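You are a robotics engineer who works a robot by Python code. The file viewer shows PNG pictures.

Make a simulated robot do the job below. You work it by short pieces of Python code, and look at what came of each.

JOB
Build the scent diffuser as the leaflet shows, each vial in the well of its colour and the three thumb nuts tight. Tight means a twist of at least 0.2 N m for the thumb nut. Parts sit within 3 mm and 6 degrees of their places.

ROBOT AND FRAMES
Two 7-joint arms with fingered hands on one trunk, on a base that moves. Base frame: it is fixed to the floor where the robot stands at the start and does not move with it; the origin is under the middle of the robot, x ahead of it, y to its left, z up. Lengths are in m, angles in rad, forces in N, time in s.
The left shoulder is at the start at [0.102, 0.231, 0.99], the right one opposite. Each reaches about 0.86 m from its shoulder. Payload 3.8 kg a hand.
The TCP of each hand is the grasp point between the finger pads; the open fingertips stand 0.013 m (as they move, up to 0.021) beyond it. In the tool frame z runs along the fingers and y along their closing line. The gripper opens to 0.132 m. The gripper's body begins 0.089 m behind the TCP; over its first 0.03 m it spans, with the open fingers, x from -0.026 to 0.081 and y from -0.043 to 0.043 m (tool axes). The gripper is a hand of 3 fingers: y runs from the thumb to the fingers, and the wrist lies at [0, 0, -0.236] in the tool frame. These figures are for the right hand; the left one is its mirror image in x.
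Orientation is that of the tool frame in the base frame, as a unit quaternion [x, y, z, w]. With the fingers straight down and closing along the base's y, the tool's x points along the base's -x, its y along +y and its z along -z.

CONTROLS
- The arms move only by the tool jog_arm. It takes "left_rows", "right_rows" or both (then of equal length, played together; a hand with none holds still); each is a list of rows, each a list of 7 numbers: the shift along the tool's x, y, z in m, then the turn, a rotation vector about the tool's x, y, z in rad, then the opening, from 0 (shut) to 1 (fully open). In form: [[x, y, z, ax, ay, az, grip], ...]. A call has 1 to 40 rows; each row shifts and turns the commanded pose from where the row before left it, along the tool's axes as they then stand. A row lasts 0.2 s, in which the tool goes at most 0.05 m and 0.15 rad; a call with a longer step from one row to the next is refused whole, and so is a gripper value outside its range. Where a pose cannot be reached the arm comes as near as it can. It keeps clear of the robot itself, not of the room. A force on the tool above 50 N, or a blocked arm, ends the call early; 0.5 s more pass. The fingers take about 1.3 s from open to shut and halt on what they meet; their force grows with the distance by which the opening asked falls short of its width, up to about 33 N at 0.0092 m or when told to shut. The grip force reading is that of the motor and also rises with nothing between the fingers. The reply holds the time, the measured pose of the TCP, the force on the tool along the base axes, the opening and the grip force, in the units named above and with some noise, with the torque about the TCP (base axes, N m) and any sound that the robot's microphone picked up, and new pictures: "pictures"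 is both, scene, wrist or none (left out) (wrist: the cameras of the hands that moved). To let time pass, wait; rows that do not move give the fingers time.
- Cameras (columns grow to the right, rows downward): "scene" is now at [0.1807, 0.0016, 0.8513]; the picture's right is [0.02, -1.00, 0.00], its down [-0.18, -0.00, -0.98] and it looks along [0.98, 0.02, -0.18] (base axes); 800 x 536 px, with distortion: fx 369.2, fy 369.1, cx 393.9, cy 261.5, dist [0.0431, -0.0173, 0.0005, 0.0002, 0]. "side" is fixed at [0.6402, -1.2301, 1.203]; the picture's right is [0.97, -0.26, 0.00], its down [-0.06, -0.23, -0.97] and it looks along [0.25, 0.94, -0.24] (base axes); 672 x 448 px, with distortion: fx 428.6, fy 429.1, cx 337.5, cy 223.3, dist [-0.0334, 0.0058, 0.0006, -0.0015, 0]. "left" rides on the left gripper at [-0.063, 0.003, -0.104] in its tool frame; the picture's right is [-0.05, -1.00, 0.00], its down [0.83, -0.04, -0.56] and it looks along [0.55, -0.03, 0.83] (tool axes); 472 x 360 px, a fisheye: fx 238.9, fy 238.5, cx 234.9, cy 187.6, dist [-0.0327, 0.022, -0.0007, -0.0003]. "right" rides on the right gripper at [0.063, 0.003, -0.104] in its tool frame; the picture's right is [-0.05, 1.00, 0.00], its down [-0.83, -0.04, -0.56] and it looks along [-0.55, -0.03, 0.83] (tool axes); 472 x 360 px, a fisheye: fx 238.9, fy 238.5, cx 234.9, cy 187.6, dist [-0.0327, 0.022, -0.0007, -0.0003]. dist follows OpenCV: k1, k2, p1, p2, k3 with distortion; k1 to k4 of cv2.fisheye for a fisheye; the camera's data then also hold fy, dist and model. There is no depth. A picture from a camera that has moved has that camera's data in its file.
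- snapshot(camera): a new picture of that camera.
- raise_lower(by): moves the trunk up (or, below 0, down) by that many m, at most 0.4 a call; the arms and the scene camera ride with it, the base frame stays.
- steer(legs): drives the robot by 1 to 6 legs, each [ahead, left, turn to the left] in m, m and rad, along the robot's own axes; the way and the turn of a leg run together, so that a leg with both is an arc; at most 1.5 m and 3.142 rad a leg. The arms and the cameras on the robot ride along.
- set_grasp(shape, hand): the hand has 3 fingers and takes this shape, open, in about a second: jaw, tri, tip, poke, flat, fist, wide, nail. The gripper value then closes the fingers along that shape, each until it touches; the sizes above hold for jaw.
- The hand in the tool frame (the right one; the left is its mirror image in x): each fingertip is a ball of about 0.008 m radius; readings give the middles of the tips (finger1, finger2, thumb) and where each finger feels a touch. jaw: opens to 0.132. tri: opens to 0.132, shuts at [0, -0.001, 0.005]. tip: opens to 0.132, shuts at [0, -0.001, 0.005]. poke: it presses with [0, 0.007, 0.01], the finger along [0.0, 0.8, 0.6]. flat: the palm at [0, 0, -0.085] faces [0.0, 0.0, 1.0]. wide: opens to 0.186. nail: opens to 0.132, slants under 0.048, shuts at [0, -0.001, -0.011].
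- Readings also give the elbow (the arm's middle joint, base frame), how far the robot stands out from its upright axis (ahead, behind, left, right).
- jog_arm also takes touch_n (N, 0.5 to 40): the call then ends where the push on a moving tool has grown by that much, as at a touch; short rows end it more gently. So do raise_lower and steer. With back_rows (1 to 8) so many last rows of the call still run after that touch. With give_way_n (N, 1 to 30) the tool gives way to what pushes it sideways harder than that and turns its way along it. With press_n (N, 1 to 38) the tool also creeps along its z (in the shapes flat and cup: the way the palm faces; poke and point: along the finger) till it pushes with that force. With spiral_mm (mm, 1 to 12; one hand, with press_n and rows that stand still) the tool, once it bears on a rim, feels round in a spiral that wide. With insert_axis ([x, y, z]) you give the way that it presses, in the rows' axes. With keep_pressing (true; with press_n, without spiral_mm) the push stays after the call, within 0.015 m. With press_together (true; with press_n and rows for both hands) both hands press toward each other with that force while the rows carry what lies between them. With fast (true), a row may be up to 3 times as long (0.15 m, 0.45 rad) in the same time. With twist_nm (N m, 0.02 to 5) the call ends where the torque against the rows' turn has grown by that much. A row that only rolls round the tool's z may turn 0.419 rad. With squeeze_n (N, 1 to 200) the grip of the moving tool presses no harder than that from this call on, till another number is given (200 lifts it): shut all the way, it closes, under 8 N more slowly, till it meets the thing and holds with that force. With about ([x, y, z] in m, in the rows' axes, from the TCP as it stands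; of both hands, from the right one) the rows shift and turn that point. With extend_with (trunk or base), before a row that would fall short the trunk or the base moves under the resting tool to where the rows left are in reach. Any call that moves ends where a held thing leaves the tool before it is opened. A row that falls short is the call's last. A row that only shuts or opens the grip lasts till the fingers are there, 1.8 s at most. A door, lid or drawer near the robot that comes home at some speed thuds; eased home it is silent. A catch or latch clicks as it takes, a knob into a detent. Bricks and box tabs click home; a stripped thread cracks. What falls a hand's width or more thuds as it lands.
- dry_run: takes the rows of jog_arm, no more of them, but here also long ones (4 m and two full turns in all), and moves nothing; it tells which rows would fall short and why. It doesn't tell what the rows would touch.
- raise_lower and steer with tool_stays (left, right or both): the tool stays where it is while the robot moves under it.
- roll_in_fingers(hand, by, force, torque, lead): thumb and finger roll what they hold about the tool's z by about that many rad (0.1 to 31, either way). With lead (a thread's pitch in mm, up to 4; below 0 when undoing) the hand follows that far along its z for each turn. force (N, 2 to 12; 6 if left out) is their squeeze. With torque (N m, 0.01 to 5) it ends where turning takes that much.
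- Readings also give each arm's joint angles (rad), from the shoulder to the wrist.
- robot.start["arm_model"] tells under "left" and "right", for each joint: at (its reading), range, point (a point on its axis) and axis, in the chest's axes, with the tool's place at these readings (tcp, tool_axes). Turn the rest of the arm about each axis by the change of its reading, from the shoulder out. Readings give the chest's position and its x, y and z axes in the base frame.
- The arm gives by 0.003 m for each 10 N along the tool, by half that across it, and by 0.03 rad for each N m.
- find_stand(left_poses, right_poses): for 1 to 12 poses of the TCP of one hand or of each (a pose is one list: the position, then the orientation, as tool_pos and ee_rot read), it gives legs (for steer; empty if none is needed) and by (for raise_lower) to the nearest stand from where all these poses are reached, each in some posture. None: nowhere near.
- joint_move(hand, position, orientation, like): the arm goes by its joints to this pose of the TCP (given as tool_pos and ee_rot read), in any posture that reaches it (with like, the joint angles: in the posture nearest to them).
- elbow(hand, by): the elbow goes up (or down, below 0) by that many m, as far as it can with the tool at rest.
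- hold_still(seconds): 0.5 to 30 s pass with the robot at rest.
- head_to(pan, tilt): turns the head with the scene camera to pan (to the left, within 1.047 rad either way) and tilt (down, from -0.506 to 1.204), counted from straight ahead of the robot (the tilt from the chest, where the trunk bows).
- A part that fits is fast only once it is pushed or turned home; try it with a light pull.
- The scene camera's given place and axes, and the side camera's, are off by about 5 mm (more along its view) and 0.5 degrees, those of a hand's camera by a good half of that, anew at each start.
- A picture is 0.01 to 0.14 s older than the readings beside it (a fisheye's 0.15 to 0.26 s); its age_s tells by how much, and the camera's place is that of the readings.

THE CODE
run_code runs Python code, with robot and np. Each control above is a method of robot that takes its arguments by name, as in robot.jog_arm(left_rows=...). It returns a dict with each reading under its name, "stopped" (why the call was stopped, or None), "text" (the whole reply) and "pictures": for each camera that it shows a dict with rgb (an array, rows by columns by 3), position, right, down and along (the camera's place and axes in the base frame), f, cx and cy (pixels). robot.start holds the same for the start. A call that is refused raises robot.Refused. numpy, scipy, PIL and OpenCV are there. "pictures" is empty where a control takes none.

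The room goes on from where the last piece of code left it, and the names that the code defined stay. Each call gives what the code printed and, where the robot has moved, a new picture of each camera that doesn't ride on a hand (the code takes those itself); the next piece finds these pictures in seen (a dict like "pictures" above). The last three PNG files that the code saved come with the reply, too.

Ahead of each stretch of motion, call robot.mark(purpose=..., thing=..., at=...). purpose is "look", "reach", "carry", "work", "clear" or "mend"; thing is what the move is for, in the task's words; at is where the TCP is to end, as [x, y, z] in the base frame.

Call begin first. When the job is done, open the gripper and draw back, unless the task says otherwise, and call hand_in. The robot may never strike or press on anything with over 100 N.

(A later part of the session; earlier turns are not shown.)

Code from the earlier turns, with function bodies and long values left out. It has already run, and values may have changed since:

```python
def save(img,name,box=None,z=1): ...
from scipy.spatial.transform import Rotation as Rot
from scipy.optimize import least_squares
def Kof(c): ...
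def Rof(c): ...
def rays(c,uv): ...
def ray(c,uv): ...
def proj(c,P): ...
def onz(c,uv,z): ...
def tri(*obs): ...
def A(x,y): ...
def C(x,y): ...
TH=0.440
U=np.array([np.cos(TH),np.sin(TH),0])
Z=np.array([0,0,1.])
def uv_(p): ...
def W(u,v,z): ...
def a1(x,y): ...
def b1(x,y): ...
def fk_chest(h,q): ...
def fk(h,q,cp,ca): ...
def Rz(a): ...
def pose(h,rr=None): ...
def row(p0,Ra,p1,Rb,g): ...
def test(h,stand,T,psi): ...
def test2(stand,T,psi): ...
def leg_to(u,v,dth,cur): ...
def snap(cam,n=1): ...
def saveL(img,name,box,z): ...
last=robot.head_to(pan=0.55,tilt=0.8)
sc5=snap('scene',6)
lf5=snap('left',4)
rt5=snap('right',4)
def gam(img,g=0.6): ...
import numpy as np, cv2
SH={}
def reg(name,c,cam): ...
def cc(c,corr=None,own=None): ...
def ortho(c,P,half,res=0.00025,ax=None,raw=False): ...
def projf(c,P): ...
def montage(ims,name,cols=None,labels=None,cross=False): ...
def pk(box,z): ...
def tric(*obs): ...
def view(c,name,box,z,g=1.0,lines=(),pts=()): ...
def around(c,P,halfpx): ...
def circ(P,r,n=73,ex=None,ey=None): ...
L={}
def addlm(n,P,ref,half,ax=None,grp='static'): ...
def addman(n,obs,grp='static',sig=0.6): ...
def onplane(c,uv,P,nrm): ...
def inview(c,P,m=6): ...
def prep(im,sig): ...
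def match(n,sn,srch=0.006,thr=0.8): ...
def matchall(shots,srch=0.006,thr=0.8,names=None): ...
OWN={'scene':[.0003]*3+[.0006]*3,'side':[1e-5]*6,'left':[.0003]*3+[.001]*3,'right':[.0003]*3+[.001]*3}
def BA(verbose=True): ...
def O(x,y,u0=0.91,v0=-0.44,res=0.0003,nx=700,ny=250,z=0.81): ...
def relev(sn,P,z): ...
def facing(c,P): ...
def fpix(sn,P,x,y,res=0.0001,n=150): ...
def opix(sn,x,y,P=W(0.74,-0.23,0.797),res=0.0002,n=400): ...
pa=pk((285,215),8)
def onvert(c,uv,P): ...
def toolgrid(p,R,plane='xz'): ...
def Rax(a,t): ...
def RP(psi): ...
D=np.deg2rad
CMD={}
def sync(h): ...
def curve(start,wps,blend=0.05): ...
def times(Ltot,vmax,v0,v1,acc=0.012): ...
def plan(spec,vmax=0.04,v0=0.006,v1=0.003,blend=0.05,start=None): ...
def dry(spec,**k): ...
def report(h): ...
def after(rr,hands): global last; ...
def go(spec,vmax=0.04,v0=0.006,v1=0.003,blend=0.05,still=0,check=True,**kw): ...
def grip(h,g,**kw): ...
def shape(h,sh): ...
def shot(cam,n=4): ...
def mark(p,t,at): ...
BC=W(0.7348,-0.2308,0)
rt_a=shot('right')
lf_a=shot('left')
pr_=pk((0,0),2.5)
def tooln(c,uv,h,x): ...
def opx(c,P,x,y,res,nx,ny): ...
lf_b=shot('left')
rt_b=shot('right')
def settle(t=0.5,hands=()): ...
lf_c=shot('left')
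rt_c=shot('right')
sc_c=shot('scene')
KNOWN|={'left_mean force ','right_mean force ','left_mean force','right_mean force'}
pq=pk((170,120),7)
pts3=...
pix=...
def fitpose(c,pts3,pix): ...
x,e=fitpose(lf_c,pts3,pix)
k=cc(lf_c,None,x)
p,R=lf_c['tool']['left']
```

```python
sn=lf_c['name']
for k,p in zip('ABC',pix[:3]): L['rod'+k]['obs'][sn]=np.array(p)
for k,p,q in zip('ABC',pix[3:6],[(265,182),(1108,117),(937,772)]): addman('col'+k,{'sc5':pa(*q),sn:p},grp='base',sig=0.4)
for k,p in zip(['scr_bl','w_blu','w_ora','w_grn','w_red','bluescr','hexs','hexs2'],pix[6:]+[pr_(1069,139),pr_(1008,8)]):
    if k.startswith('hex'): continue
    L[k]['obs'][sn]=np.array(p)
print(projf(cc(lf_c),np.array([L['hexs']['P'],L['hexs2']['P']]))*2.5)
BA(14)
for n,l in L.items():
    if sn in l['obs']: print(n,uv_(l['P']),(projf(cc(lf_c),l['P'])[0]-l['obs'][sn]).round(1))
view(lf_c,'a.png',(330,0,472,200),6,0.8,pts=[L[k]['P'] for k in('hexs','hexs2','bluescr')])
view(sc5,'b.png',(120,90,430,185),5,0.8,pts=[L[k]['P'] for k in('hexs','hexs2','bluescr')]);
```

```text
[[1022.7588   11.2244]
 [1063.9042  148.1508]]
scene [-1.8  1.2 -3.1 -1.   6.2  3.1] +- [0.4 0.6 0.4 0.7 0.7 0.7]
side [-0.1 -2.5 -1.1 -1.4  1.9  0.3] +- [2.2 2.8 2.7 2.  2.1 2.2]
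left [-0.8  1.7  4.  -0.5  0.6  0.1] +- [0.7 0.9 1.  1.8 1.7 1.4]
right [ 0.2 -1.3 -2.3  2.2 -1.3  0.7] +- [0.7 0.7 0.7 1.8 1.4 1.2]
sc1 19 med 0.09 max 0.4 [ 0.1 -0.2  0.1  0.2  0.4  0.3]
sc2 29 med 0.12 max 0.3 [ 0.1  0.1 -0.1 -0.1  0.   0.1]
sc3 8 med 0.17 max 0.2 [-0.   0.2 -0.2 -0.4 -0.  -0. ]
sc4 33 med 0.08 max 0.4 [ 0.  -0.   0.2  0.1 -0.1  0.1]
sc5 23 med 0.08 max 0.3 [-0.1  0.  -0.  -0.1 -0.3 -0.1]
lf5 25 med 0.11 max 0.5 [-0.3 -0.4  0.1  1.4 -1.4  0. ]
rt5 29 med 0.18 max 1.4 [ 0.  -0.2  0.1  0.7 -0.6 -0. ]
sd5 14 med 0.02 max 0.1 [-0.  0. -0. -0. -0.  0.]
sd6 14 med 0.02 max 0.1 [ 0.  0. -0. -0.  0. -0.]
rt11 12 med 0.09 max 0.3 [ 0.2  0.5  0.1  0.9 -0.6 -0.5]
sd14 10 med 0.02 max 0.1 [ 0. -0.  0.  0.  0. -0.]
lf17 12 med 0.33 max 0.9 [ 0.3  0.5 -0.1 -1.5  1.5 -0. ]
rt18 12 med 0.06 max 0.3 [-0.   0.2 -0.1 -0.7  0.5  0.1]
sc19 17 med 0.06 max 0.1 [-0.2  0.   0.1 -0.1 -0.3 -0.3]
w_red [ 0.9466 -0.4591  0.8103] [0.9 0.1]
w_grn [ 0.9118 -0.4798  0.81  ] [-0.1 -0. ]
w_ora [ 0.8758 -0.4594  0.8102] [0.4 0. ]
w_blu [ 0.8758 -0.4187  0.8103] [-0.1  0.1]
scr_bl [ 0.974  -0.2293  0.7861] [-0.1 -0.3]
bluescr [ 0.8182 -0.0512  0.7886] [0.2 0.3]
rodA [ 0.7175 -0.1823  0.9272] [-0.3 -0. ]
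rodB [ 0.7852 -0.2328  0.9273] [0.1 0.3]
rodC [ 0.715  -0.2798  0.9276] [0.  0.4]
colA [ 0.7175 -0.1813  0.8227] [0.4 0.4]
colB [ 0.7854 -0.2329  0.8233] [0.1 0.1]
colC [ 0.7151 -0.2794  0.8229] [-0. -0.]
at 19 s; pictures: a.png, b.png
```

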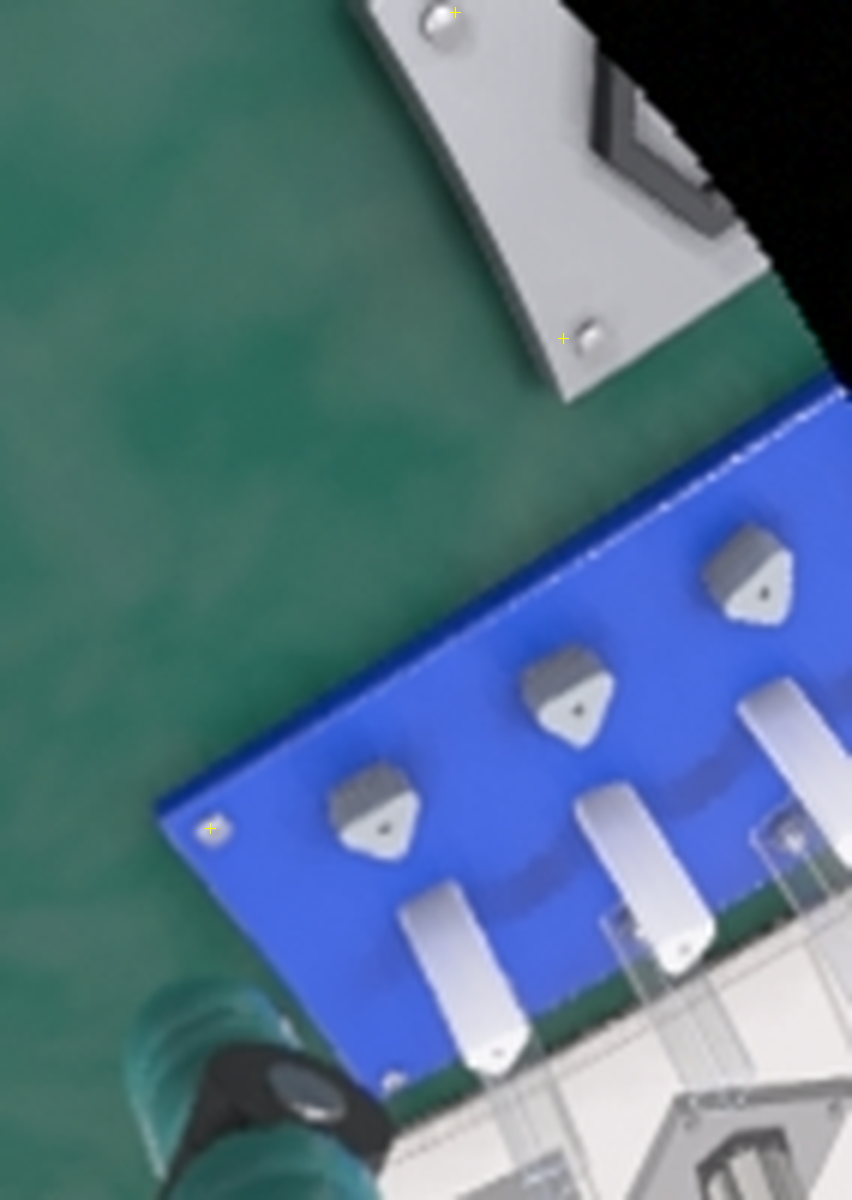

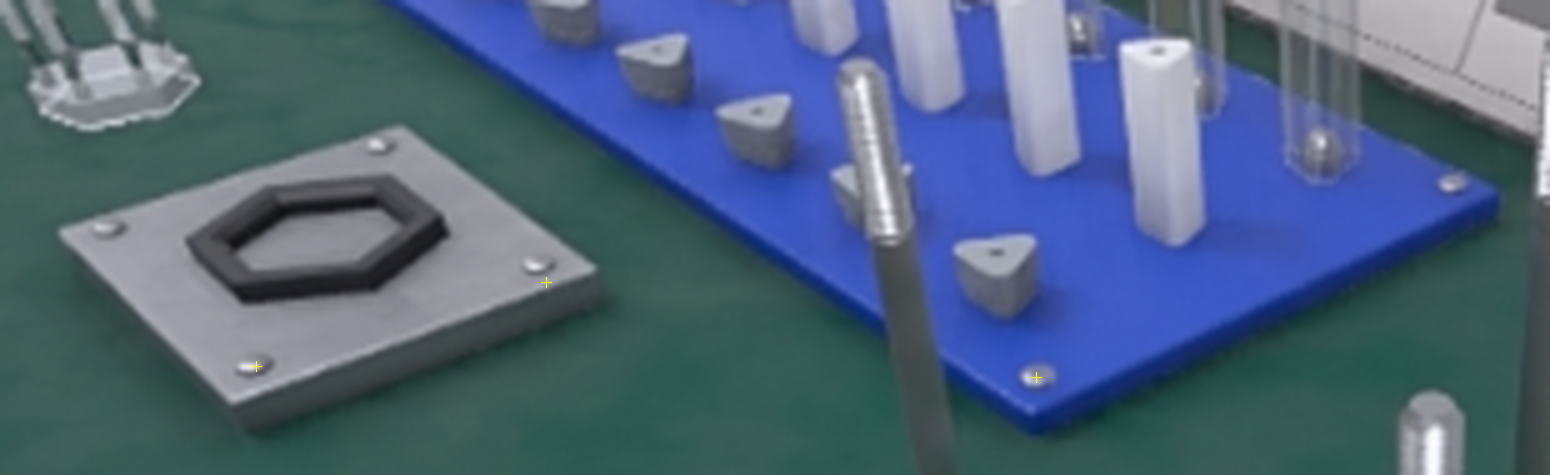

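```python
OWN['left']=OWN['right']=[.001]*3+[.002]*3
pv=pk((330,0),6);pw=pk((120,90),5)
L.pop('hexs');L.pop('hexs2')
for n,a,b in [('hexs',(443,22),(253,365)),('hexs2',(590,337),(538,264)),('tri1',(384,828),(995,253)),('tri3',(763,594),(757,111)),('wk1',(497,1052),(1157,50)),('bluescr2',(394,1083),(1453,183))]: addman(n,{lf_c['name']:pv(*a),'sc5':pw(*b)},sig=0.4)
BA(14)
rods=np.array([L['rod'+k]['P'] for k in 'ABC']);print([uv_(p) for p in rods],uv_(L['w_yel']['P']),uv_(L['nut3']['P']))
def basefit(rods):
    ang=D(np.array([110,0,-110]))
    f=lambda x:(rods[:,:2]-x[:2]-0.052*np.c_[np.cos(TH+x[2]+ang),np.sin(TH+x[2]+ang)]).ravel()
    o=least_squares(f,[*rods[:,:2].mean(0),0]);return np.r_[o.x[:2],0],o.x[2],o.fun
BC,BY,e=basefit(rods);print(uv_(BC),np.rad2deg(BY),e*1000)
def BW(a,b,z): return BC+Rz(TH+BY)@np.array([a,b,z])
def handpts(gap,h='right'):
    t=gap/2+0.008;k=(t-0.024);S=[]
    def cap(a,b,r,n=8):
        for w in np.linspace(0,1,n): S.append([*(np.array(a)*(1-w)+np.array(b)*w),r])
    for x,sg,dip,zt in((0.012,1,0.038,0.005),(-0.012,1,0.038,0.005),(0,-1,0.030,0.003)):
        b=(x,sg*0.031,-0.09);p=(x,sg*(0.047+k*0.45),-0.047);d=(x,sg*(dip+k*0.8),-0.019);e=(x,sg*t,zt)
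        cap(b,p,0.0115);cap(p,d,0.0102);cap(d,e,0.0085)
    n=len(S)
    for x in np.linspace(-0.026,0.026,7):
        for y in np.linspace(-0.041,0.041,9):
            for z in np.linspace(-0.091,-0.15,7): S.append([x,y,z,0.003])
    for y in np.linspace(-0.02,0.02,5):
        for z in np.linspace(-0.1,-0.135,5): S.append([-0.034,y,z,0.003])
    for x in np.linspace(0.03,0.079,9):
        for y in np.linspace(-0.013,0.013,4):
            for z in np.linspace(-0.101,-0.127,5): S.append([x,y,z,0.003])
    S=np.array(S)
    if h=='left': S[:,0]*=-1
    return S
def rodclear(p,R,gap,h='right',rr=0.003,top=0.9283):
    S=handpts(gap,h);Q=p+S[:,:3]@R.T;out=[]
    for rd in rods:
        d=np.sqrt(((Q[:,:2]-rd[:2])**2).sum(1)+np.maximum(0,Q[:,2]-top)**2)-S[:,3]-rr;i=d.argmin();out.append((round(d[i]*1000,1),S[i,:3].round(3).tolist()))
    return out
def batpose(slot,t,dz=0):
    R=Rax(Rz(TH+BY)@[0,1,0],-D(t))@RP(BY-np.pi/2);return BW(slot,0,0.809+dz)-R@np.array([0,0,0.0075]),R
for slot,ts in((0.019,(25,30,33,36,40)),(-0.019,(5,10,15,20))):
    for t in ts:
        p,R=batpose(slot,t,0.003 if slot>0 else 0)
        n,txt=dry({'right':[(W(0.8,-0.5,1.0),RP(-1.57),.1),(p+Z*0.15,R,.1),(p,R,.1)]})
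        print(slot,t,uv_(R[:,2]),rodclear(p,R,0.022),txt[:200])
```

```text
scene [-1.9  0.4 -3.4 -0.3  6.5  3.5] +- [0.4 0.7 0.5 0.8 0.7 0.8]
side [ 0.7 -1.7 -2.5 -0.3  1.4 -1. ] +- [2.3 2.9 3.1 2.1 2.2 2.3]
left [-0.5  1.8  2.9 -0.2  0.2  1. ] +- [0.9 1.1 1.4 2.2 2.1 1.8]
right [ 0.9 -0.8 -2.6  0.2 -2.   0.8] +- [0.9 1.  1.  2.3 2.  1.7]
sc1 18 med 0.06 max 0.4 [ 0.1 -0.   0.  -0.   0.2 -0. ]
sc2 29 med 0.11 max 0.2 [ 0.1  0.  -0.  -0.   0.  -0. ]
sc3 8 med 0.11 max 0.2 [ 0.   0.1 -0.1 -0.1  0.  -0. ]
sc4 33 med 0.09 max 0.5 [-0.1  0.   0.1 -0.  -0.2  0. ]
sc5 27 med 0.07 max 0.2 [-0.1 -0.  -0.1  0.1 -0.1  0.1]
lf5 24 med 0.1 max 0.3 [-1.  -1.  -0.   1.1 -1.4  0.8]
rt5 28 med 0.19 max 1.3 [ 0.1 -0.7 -0.   0.8 -1.6 -0.3]
sd5 14 med 0.02 max 0.1 [-0.  0. -0. -0. -0.  0.]
sd6 14 med 0.02 max 0.1 [ 0.  0. -0. -0.  0.  0.]
rt11 12 med 0.07 max 0.3 [ 0.2  0.7  0.1  0.7 -0.1 -0.2]
sd14 10 med 0.02 max 0.1 [ 0. -0.  0.  0.  0. -0.]
lf17 18 med 0.19 max 0.8 [ 1.   1.2  0.2 -1.1  1.4 -0.7]
rt18 12 med 0.06 max 0.3 [ 0.   0.4 -0.2 -1.   1.3  0.5]
sc19 15 med 0.05 max 0.1 [-0.1 -0.   0.1  0.  -0.2 -0.1]
[array([ 0.7181, -0.1816,  0.928 ]), array([ 0.786 , -0.2323,  0.928 ]), array([ 0.7156, -0.2792,  0.9282])] [ 0.9118 -0.3976  0.8107] [ 0.924  -0.9157  0.7964]
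[ 0.7344 -0.2309  0.    ] -1.49005480520096 [ 0.1976  0.0374 -0.3698 -0.1759  0.1723  0.1385]
0.019 25 [ 0.4225 -0.011  -0.9063] [(np.float64(-5.5), [0.048, 0.013, -0.108]), (np.float64(4.5), [-0.012, 0.034, -0.019]), (np.float64(8.8), [-0.034, 0.01, -0.1])] every row is in reach
0.019 30 [ 0.4998 -0.013  -0.866 ] [(np.float64(0.4), [0.048, 0.013, -0.101]), (np.float64(7.1), [-0.012, 0.034, -0.019]), (np.float64(8.8), [-0.034, 0.02, -0.1])] every row is in reach
0.019 33 [ 0.5445 -0.0142 -0.8387] [(np.float64(5.6), [0.048, 0.013, -0.101]), (np.float64(8.9), [-0.012, 0.034, -0.019]), (np.float64(9.7), [-0.034, 0.02, -0.1])] every row is in reach
0.019 36 [ 0.5876 -0.0153 -0.809 ] [(np.float64(10.7), [0.048, 0.013, -0.101]), (np.float64(10.7), [-0.012, 0.034, -0.019]), (np.float64(12.1), [-0.034, 0.02, -0.1])] every row is in reach
0.019 40 [ 0.6426 -0.0167 -0.766 ] [(np.float64(16.9), [0.026, 0.041, -0.101]), (np.float64(11.5), [-0.012, 0.019, 0.005]), (np.float64(16.7), [-0.034, 0.02, -0.1])] every row is in reach
-0.019 5 [ 0.0871 -0.0023 -0.9962] [(np.float64(-4.4), [0.048, 0.013, -0.108]), (np.float64(18.5), [-0.012, 0.045, -0.047]), (np.float64(8.8), [-0.034, 0.01, -0.1])] every row is in reach
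-0.019 10 [ 0.1736 -0.0045 -0.9848] [(np.float64(1.5), [0.048, 0.013, -0.101]), (np.float64(23.4), [-0.012, 0.045, -0.047]), (np.float64(8.8), [-0.034, 0.02, -0.1])] every row is in reach
-0.019 15 [ 0.2587 -0.0067 -0.9659] [(np.float64(10.9), [0.048, 0.013, -0.101]), (np.float64(28.7), [-0.012, 0.045, -0.047]), (np.float64(11.8), [-0.034, 0.02, -0.1])] every row is in reach
-0.019 20 [ 0.3419 -0.0089 -0.9397] [(np.float64(16.8), [0.026, 0.041, -0.101]), (np.float64(34.2), [-0.012, 0.045, -0.047]), (np.float64(16.8), [-0.026, 0.041, -0.101])] every row is in reach
at 19 s; pictures: scene, side
```

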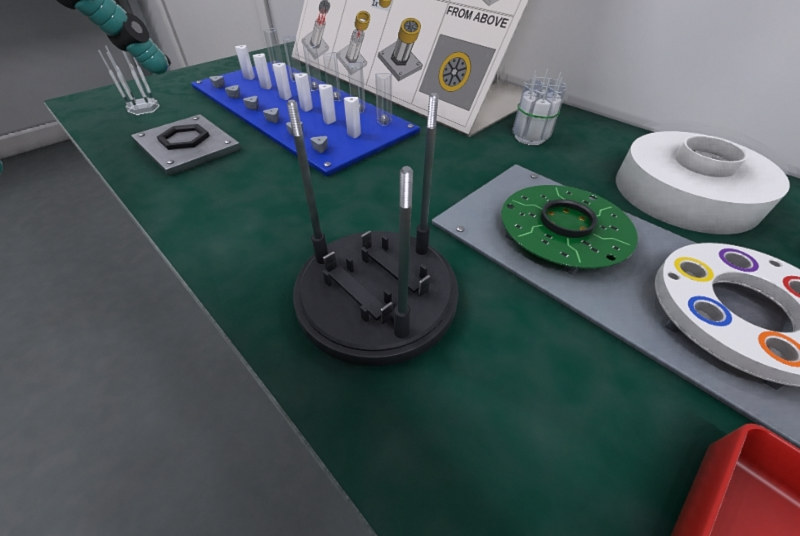

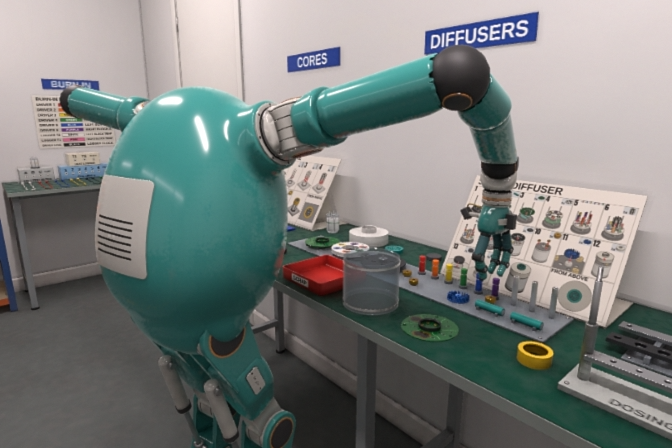

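```python
def aim(h,p,R):
    # command such that the measured pose lands on (p,R), given the present offset
    pm,Rm=pose(h);return p-(pm-CMD[h][0]),R
montage([gam(ortho(rt_c,W(0.8795,-0.939,0.796),(0.05,0.02),0.0001),0.8),gam(ortho(rt_c,W(0.8797,-1.0236,0.796),(0.05,0.02),0.0001),0.8)],'a.png',1,None,True)
Rg=RP(-np.pi/2)
p,R=aim('right',W(0.8793,-0.939,0.8035),Rg)
mark('reach','first cell (battery)',W(0.8793,-0.939,0.8035))
go({'right':[(p+Z*0.04,R,0.23),(p,R,0.23)]},vmax=0.02,v1=0.002,still=2)
print(last['right_fingertips'])
c=shot('right');p,R=pose('right')
view(c,'b.png',(140,90,340,270),5,0.9,pts=[p+R@t for t in c['tips']['right']],lines=[circ(W(0.8795,-0.9065,0.796),0.009,ex=U,ey=Z),circ(W(0.8795,-0.9715,0.796),0.009,ex=U,ey=Z)]);
```

```text
* right joints allow a turn about the tool's z of : [2.618, -3.316]
right uv [ 0.8803 -0.9395  0.8047] err mm [0.6 1.1 0. ] mrad [-0.  4. -1.] gap 0.0305 gf 0.0 F [ 0.2  0.6 -0.5] T [-0.02  0.01  0.01] q [1.625, 1.862, -2.211, 1.777, 1.782, -0.756, 0.323]
[[0.012, 0.0225, 0.005], [-0.0111, 0.023, 0.0057], [0.0008, -0.0251, 0.0039]]
at 21 s; pictures: scene, side, a.png, b.png
```

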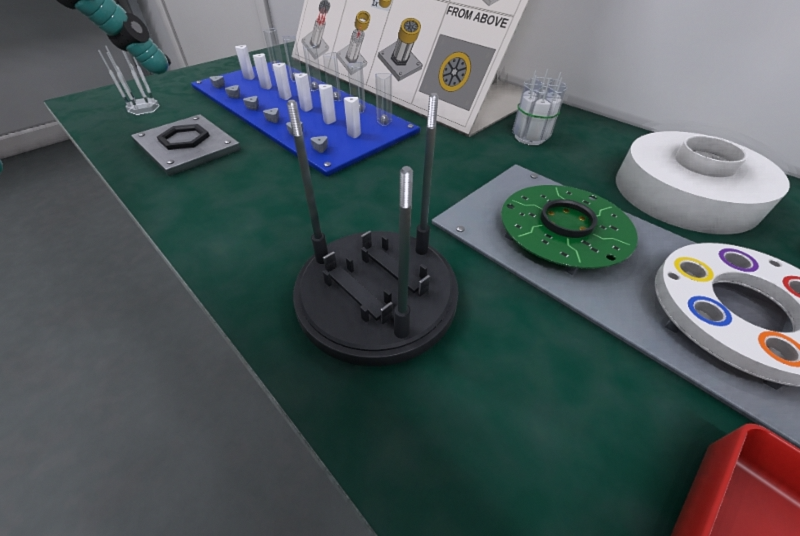

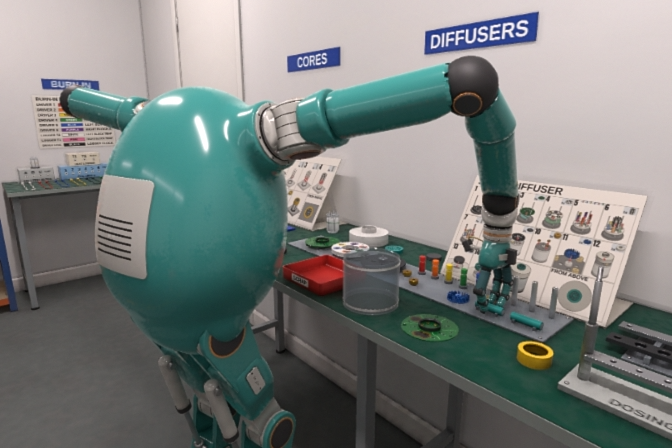

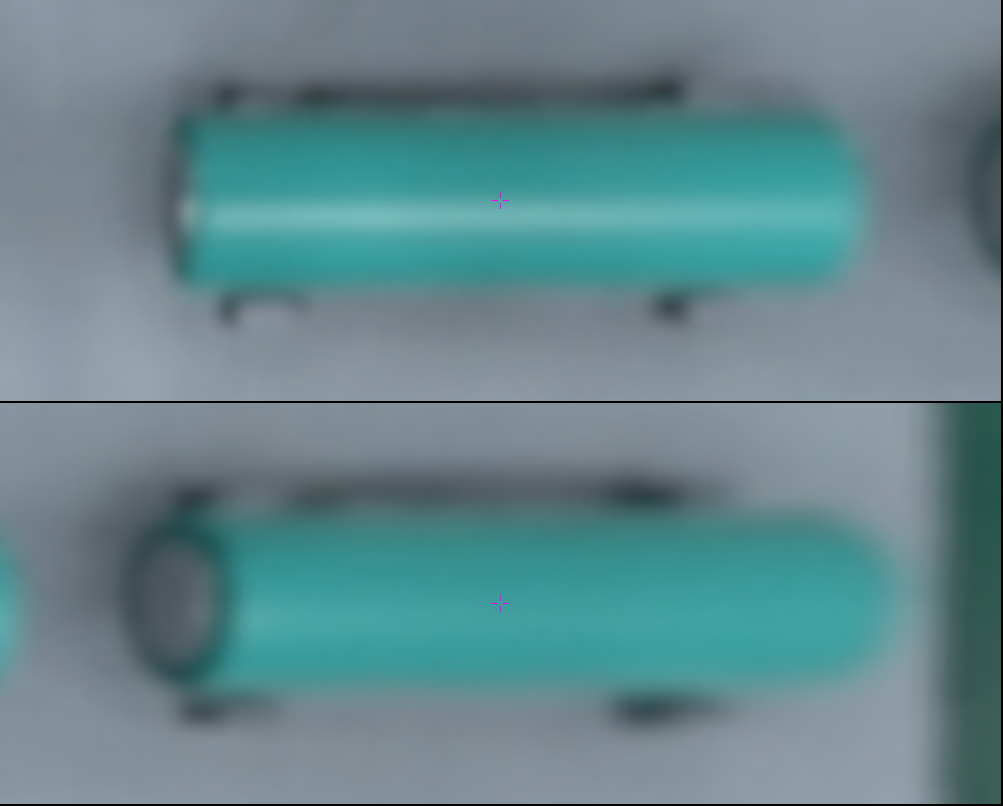

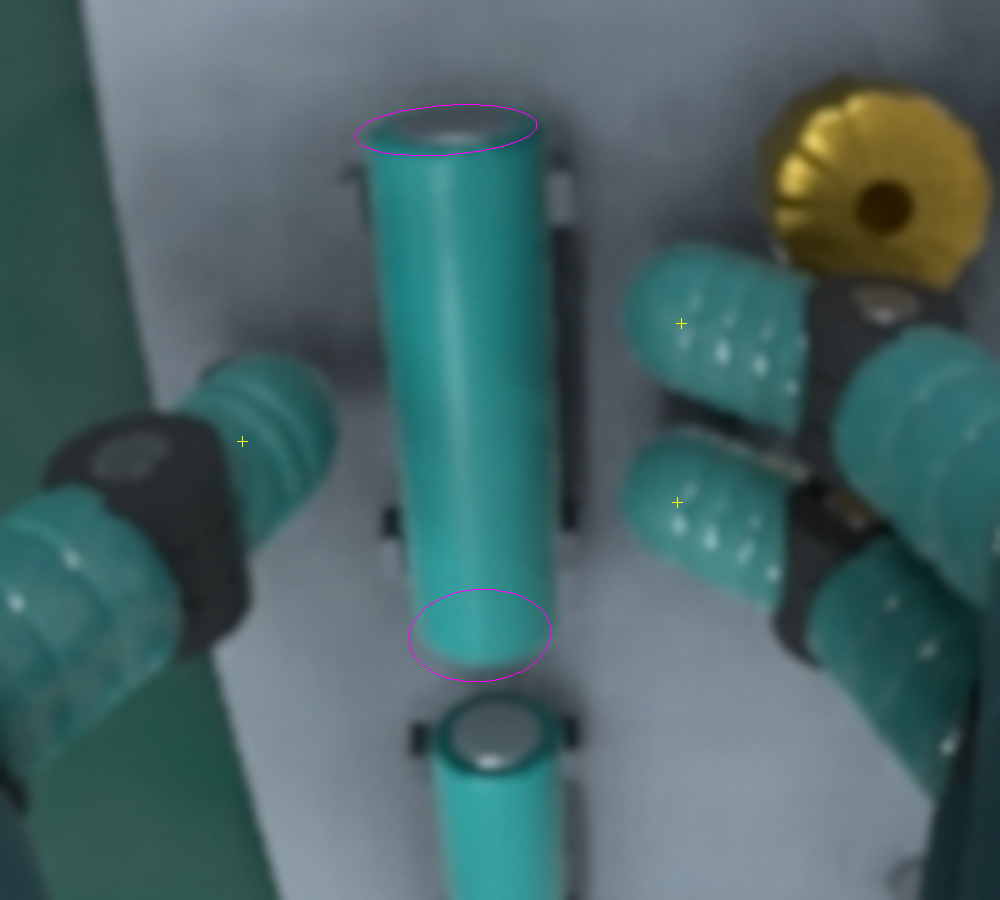

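```python
KNOWN|={k for k in last if 'joints allow' in k}
_after=after
def after(rr,hands):
    for k in rr:
        if 'joints allow' in k: KNOWN.add(k)
    _after(rr,hands)
grip('right',0.0,squeeze_n=12)
settle(0.5,['right']);print(last['right_fingertips'])
cb=shot('right');p,R=pose('right')
view(cb,'b.png',(140,90,340,270),5,0.9,pts=[p+R@t for t in cb['tips']['right']],lines=[circ(W(0.8795,-0.9065,0.796),0.009,ex=U,ey=Z),circ(W(0.8795,-0.9715,0.796),0.009,ex=U,ey=Z)]);
```

```text
* right_touch : [[0.0106, 0.0081, 0.0069], [-0.0121, 0.0083, 0.0062], [0.0004, -0.0091, 0.0061]]
right uv [ 0.8799 -0.9395  0.8049] err mm [0.3 1.2 0.2] mrad [-0.  4. -1.] gap 0.0137 gf 11.8 F [-1.  -0.2  0.4] T [ 0.   -0.01  0.04] q [1.627, 1.864, -2.211, 1.778, 1.782, -0.756, 0.323]
  * right_touch : [[0.011, 0.0087, 0.0076], [-0.012, 0.0088, 0.0071], [-0.0001, -0.0089, 0.0055]]
right uv [ 0.8794 -0.9391  0.8051] err mm [-0.3  1.6  0.4] mrad [-0.  4. -1.] gap 0.0136 gf 12.1 F [-0.9 -0.9  0. ] T [0.   0.01 0.06] q [1.625, 1.864, -2.211, 1.778, 1.78, -0.756, 0.323]
[[0.0121, 0.0142, 0.005], [-0.012, 0.014, 0.0056], [0.0, -0.0156, 0.0039]]
at 22 s; pictures: scene, side, b.png
```

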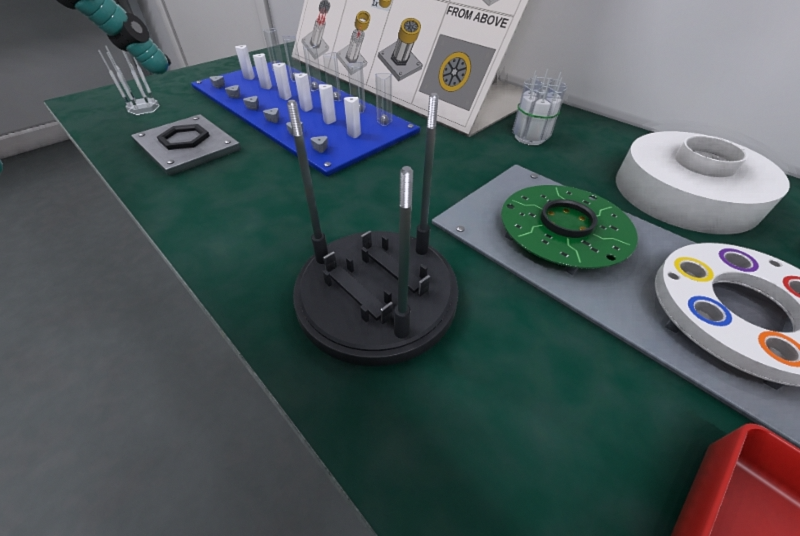

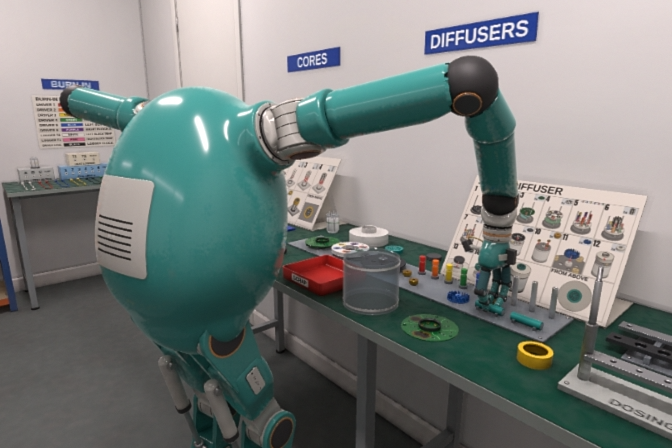

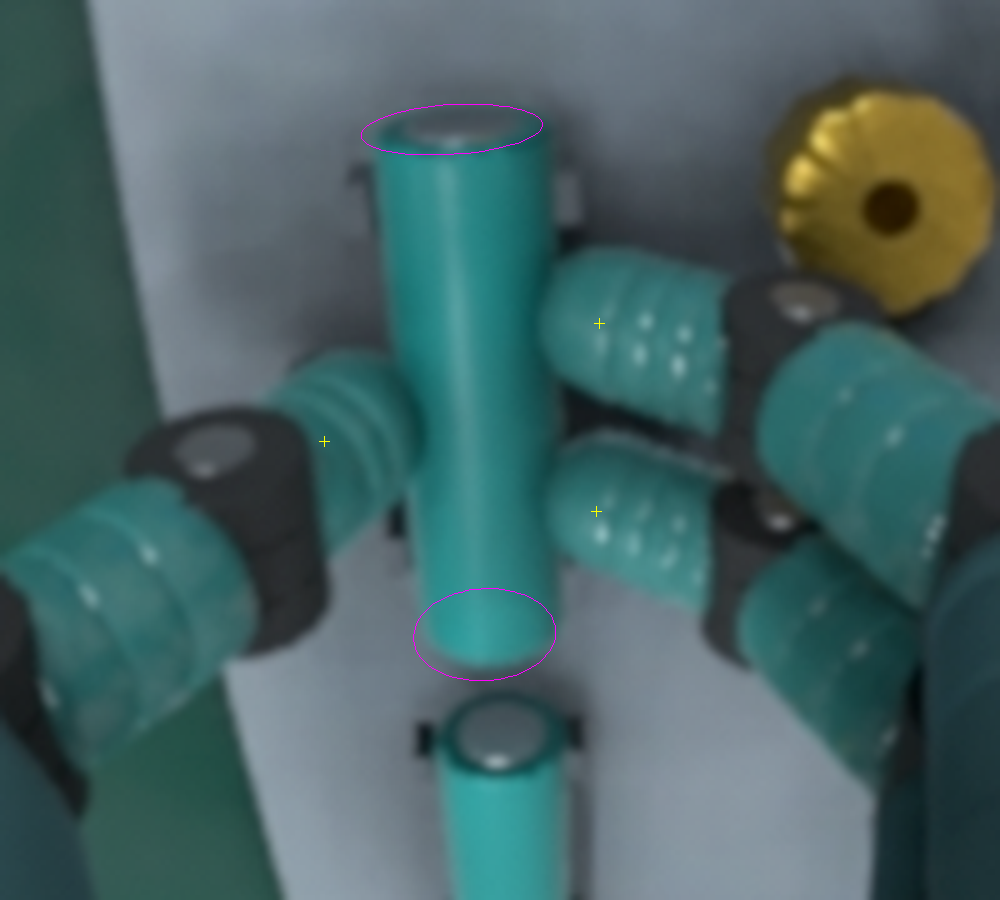

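```python
p,R=pose('right');OB=R.T@(W(0.8795,-0.939,0.796)-p);print(OB)
def batpose(slot,t,dz=0):
    R=Rax(Rz(TH+BY)@[0,1,0],-D(t))@RP(BY-np.pi/2);return BW(slot,0,0.8095+dz)-R@OB,R
def pathclear(spec,gap,h='right',**k):
    _,poses=plan(spec,**k);m=[min(x[0] for x in rodclear(p,R,gap,h)) for p,R,g in poses[h]];return len(m),min(m),np.round(m[-12:],0)
pt,Rt=batpose(0.019,34,0.025)
p0=CMD['right'][0]
spec={'right':[(p0+Z*0.06,Rg,0),(W(0.84,-0.75,0.98),Rg,0),(W(0.75,-0.36,1.0),batpose(0.019,28)[1],0),(pt*[1,1,0]+Z*1.0,Rt,0),(pt,Rt,0)]}
k=dict(blend=[0.03,0.1,0.06,0.035],v0=0.004,v1=0.003)
print(pathclear(spec,0.016,**k),dry(spec,**k))
mark('carry','first cell (battery)',batpose(0.019,34,0.003)[0])
go(spec,still=2,**k)
print(last['right_fingertips'])
c1=shot('right');c2=shot('scene');c3=shot('left')
save(gam(c1,0.8),'a.png',None,2.5);save(gam(c3,0.8),'b.png',None,2.5)
```

```text
[0.0001 0.0002 0.0091]
(29, np.float64(9.1), array([164., 129.,  96.,  68.,  53.,  57.,  48.,  18.,  13.,  12.,  12.,   9.])) (28, 'right hand would fall short: row 15, 16, 17, 18, 19, 20, 21, 22, 23, 24, 25, 26, 27, 28 (row 15: joint 2 at its end (1 is at the shoulder); short by 0.029 m and 0.035 rad; another posture of the arm reaches the last pose; with extend_with the robot looks for a place from which the rows are in reach)')
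Traceback (most recent call last):
  File "code33", line 13, in <module>
    go(spec,still=2,**k)
    ~~^^^^^^^^^^^^^^^^^^
RuntimeError: right hand would fall short: row 15, 16, 17, 18, 19, 20, 21, 22, 23, 24, 25, 26, 27, 28 (row 15: joint 2 at its end (1 is at the shoulder); short by 0.029 m and 0.035 rad; another posture of the arm reaches the last pose; with extend_with the robot looks for a place from which the rows are in reach)
right fingertips at the last pose, as now bent (base frame): [[0.784, 0.127, 0.845], [0.793, 0.105, 0.845], [0.766, 0.106, 0.83]]
at 22 s; pictures: scene, side
```

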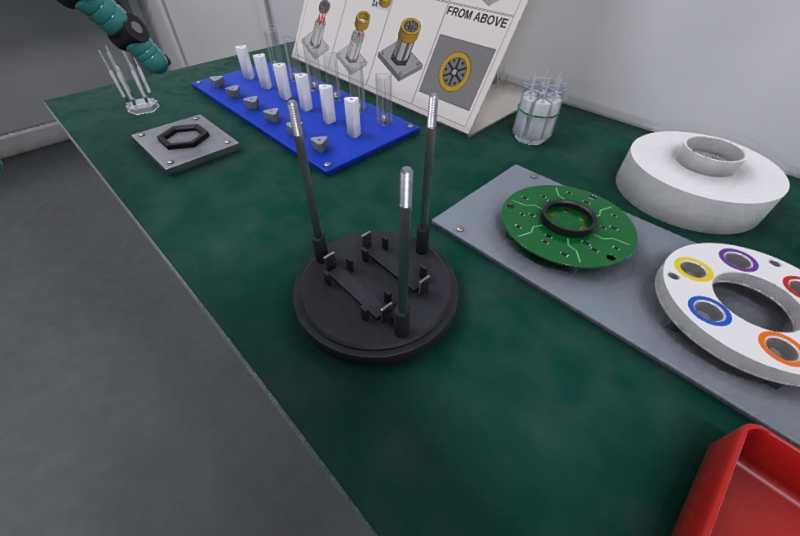

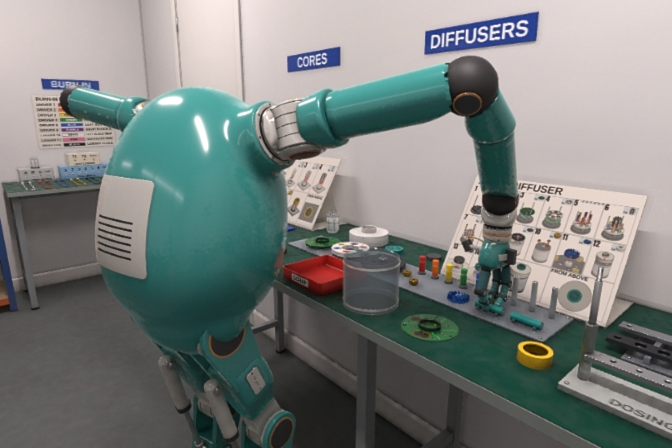

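```python
def ik(h,p,R,q0,cp=None,ca=None,fix=None):
    cp=np.array(last['chest position']) if cp is None else cp;ca=last['chest axes'] if ca is None else ca
    def f(q):
        pp,RR,_=fk(h,q,cp,ca);return np.r_[(pp-p)*100,Rot.from_matrix(RR@R.T).as_rotvec()*20,(q-q0)*0.02 if fix is None else [(q[fix[0]]-fix[1])*10]]
    o=least_squares(f,q0);return o.x,np.abs(o.fun[:6]).max()
q=np.array(last['right_joint angles'])
for q3 in(-2.2,-1.8,-1.4,-1.0,-0.6):
    qq,e=ik('right',pt,Rt,np.array([2.0,0.3,q3,1.2,2.0,-1.2,1.0]),fix=(2,q3));print(qq.round(2),round(e,3),uv_(fk('right',qq,np.array(last['chest position']),last['chest axes'])[2][3]))
for um,zm,tm in((0.86,0.97,0),(0.84,0.97,10),(0.82,0.97,20),(0.9,0.97,20)):
    spec={'right':[(p0+Z*0.06,Rg,0),(W(0.88,-0.75,0.97),Rg,0),(W(um,-0.36,zm),batpose(0.019,tm)[1],0),(pt*[1,1,0]+Z*0.985,Rt,0),(pt,Rt,0)]}
    print(um,zm,tm,pathclear(spec,0.016,**k)[:2],dry(spec,**k))
```

```text
[ 2.7  -0.42 -2.2   1.52  1.99 -0.71  2.43] 0.0 [ 0.6022 -0.3806  1.2947]
[ 2.03 -0.13 -1.8   1.54  1.27 -1.42  2.48] 0.0 [ 0.7574 -0.4349  1.2011]
[ 1.45 -0.11 -1.4   1.55  0.66 -1.92  2.13] 0.0 [ 0.7687 -0.485   1.0478]
[ 0.81 -0.35 -1.    1.53 -0.31 -2.05  1.4 ] 0.0 [ 0.6391 -0.5033  0.9233]
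[ 0.13 -0.82 -0.73  1.45 -1.15 -1.58  0.86] 0.551 [ 0.4664 -0.4586  0.9592]
0.86 0.97 0 (30, np.float64(9.1)) (29, 'every row is in reach')
0.84 0.97 10 (29, np.float64(9.1)) (28, 'every row is in reach')
0.82 0.97 20 (28, np.float64(9.1)) (27, 'every row is in reach')
0.9 0.97 20 (30, np.float64(9.1)) (29, 'every row is in reach')
at 22 s; pictures: scene, side
```

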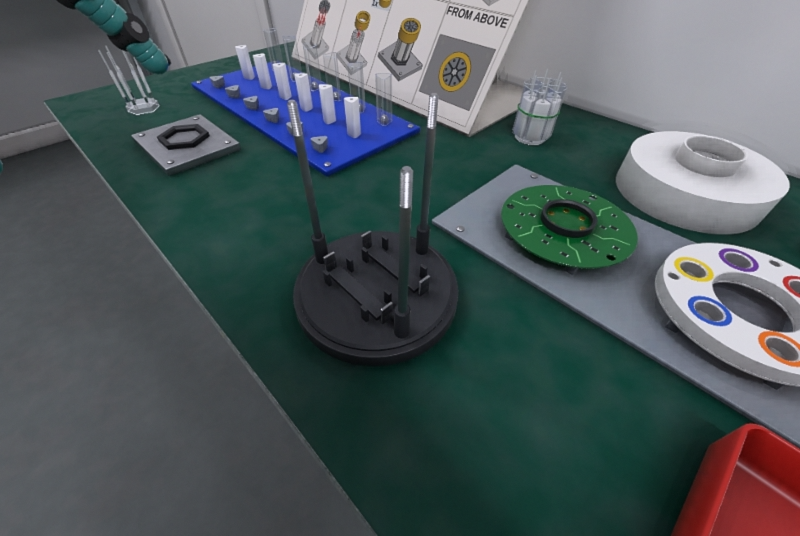

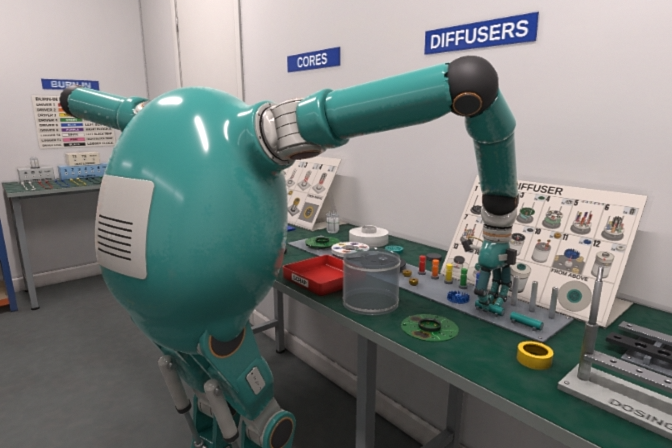

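```python
spec={'right':[(p0+Z*0.06,Rg,0),(W(0.88,-0.75,0.97),Rg,0),(W(0.85,-0.38,0.985),batpose(0.019,10)[1],0),(pt*[1,1,0]+Z*0.99,Rt,0),(pt*[1,1,0]+Z*0.93,Rt,0)]}
print(pathclear(spec,0.016,**k),dry(spec,**k))
go(spec,still=2,**k)
print(last['right_fingertips'],last['chest position'])
c1=shot('right');c2=shot('scene');c3=shot('left')
save(gam(c1,0.8),'a.png',None,2.5);save(gam(c3,0.8),'b.png',None,2.5)
```

```text
(27, np.float64(14.2), array([237., 214., 182., 152., 121.,  93.,  68.,  54.,  49.,  31.,  18.,  14.])) (26, 'every row is in reach')
  * right_touch : [[0.0121, 0.0076, 0.0073], [-0.0114, 0.008, 0.0076], [-0.0001, -0.0095, 0.006]]
right uv [ 0.7483 -0.2312  0.9296] err mm [ 0.2  0.2 -0.4] mrad [ 2. -2. -2.] gap 0.0127 gf 12.0 F [-0.  -0.3  1.1] T [ 0.01 -0.    0.02] q [2.276, -0.028, -1.731, 1.641, 1.48, -1.386, 2.436]
[[0.0132, 0.0131, 0.005], [-0.0124, 0.0135, 0.0048], [0.0, -0.0156, 0.0039]] [0.6076, -0.2343, 1.1692]
at 28 s; pictures: scene, side, a.png, b.png
```

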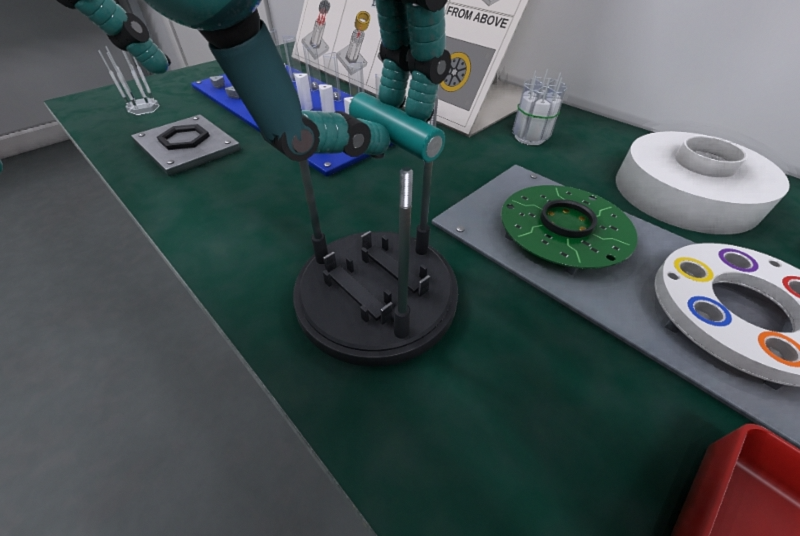

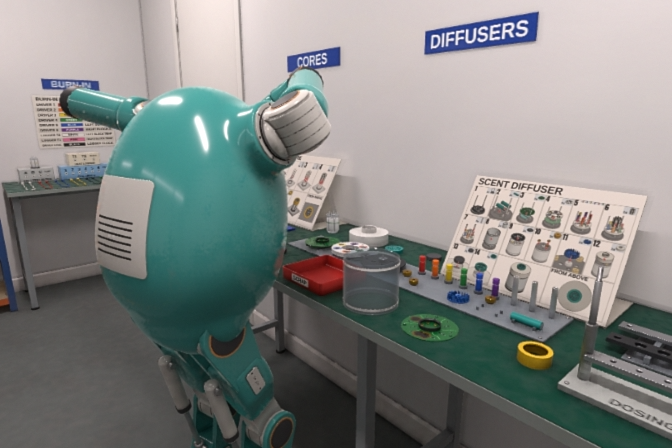

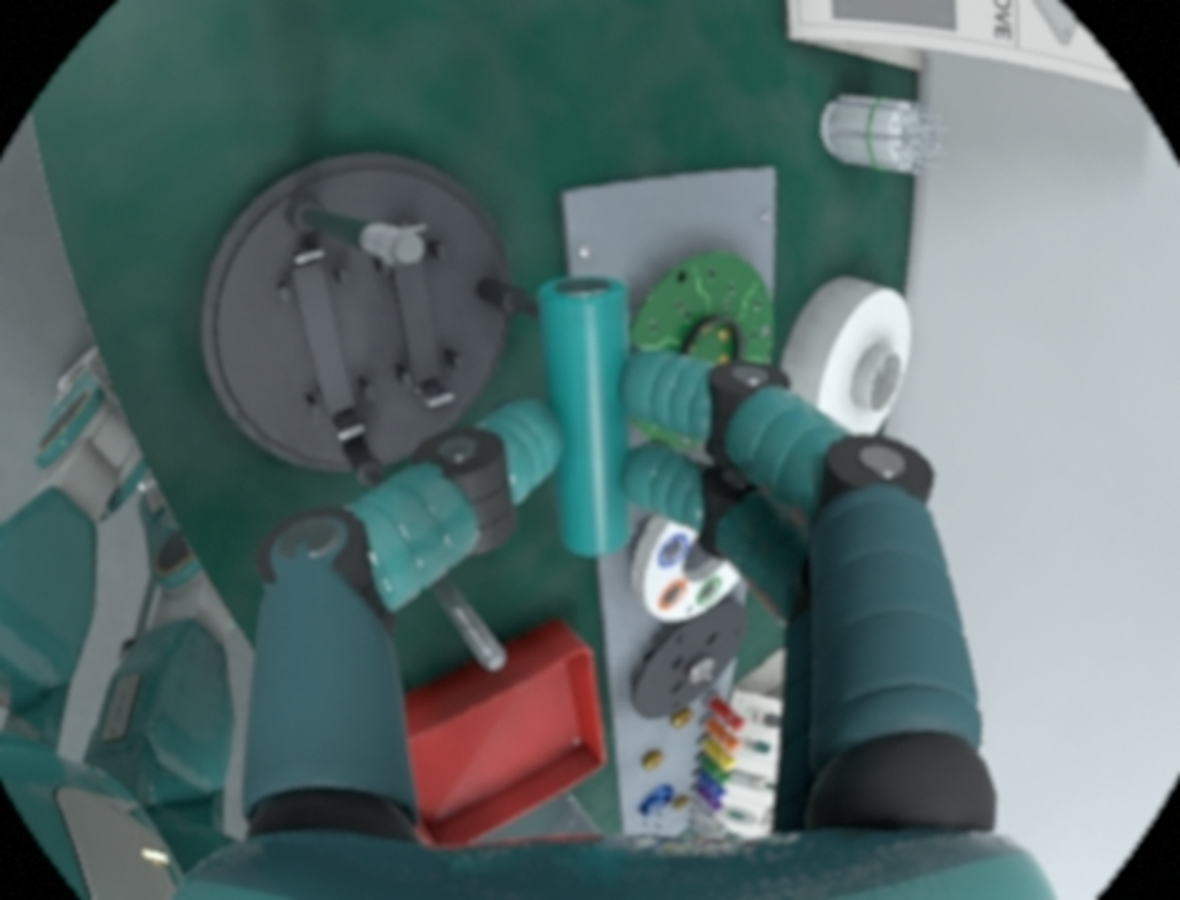

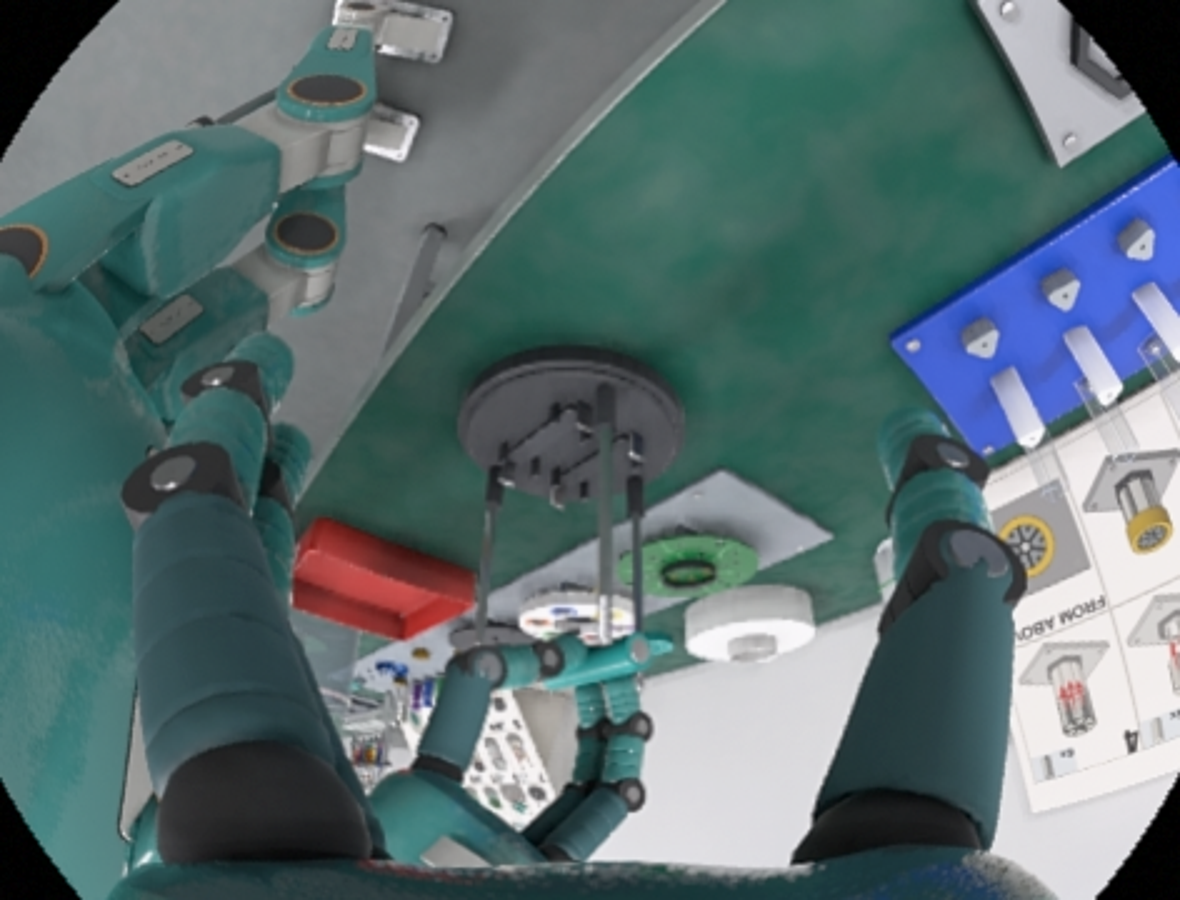

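```python
def batlines(p,R,ob):
    c=p+R@ob;return [circ(c+R[:,0]*s_*0.0325,0.009,ex=R[:,1],ey=R[:,2]) for s_ in(-1,1)]
def baselines():
    Ls=[circ(BC+Z*0.7985,0.059),circ(BC+Z*0.7955,0.065)]
    for a in(-0.019,0.019):
        for b in(-0.0343,0.0343): Ls.append([BW(a-0.005,b,0.8147),BW(a+0.005,b,0.8147)])
    return [(np.array(l),(0,255,255)) for l in Ls]
p,R=pose('right')
view(c1,'a.png',(70,50,290,280),5,0.7,lines=batlines(p,R,OB)+baselines(),pts=list(rods))
view(c2,'b.png',(250,20,480,370),4,0.7,lines=batlines(p,R,OB)+baselines(),pts=list(rods)+[p+R@x for x in([0,-0.0435,-0.047],[0,-0.0225,-0.019],[-0.012,0.0435,-0.047],[-0.012,0.031,-0.019])])
view(c3,'c.png',(170,130,290,340),6,0.7,lines=batlines(p,R,OB)+baselines(),pts=list(rods));
```

```text
at 28 s; pictures: a.png, b.png, c.png
```

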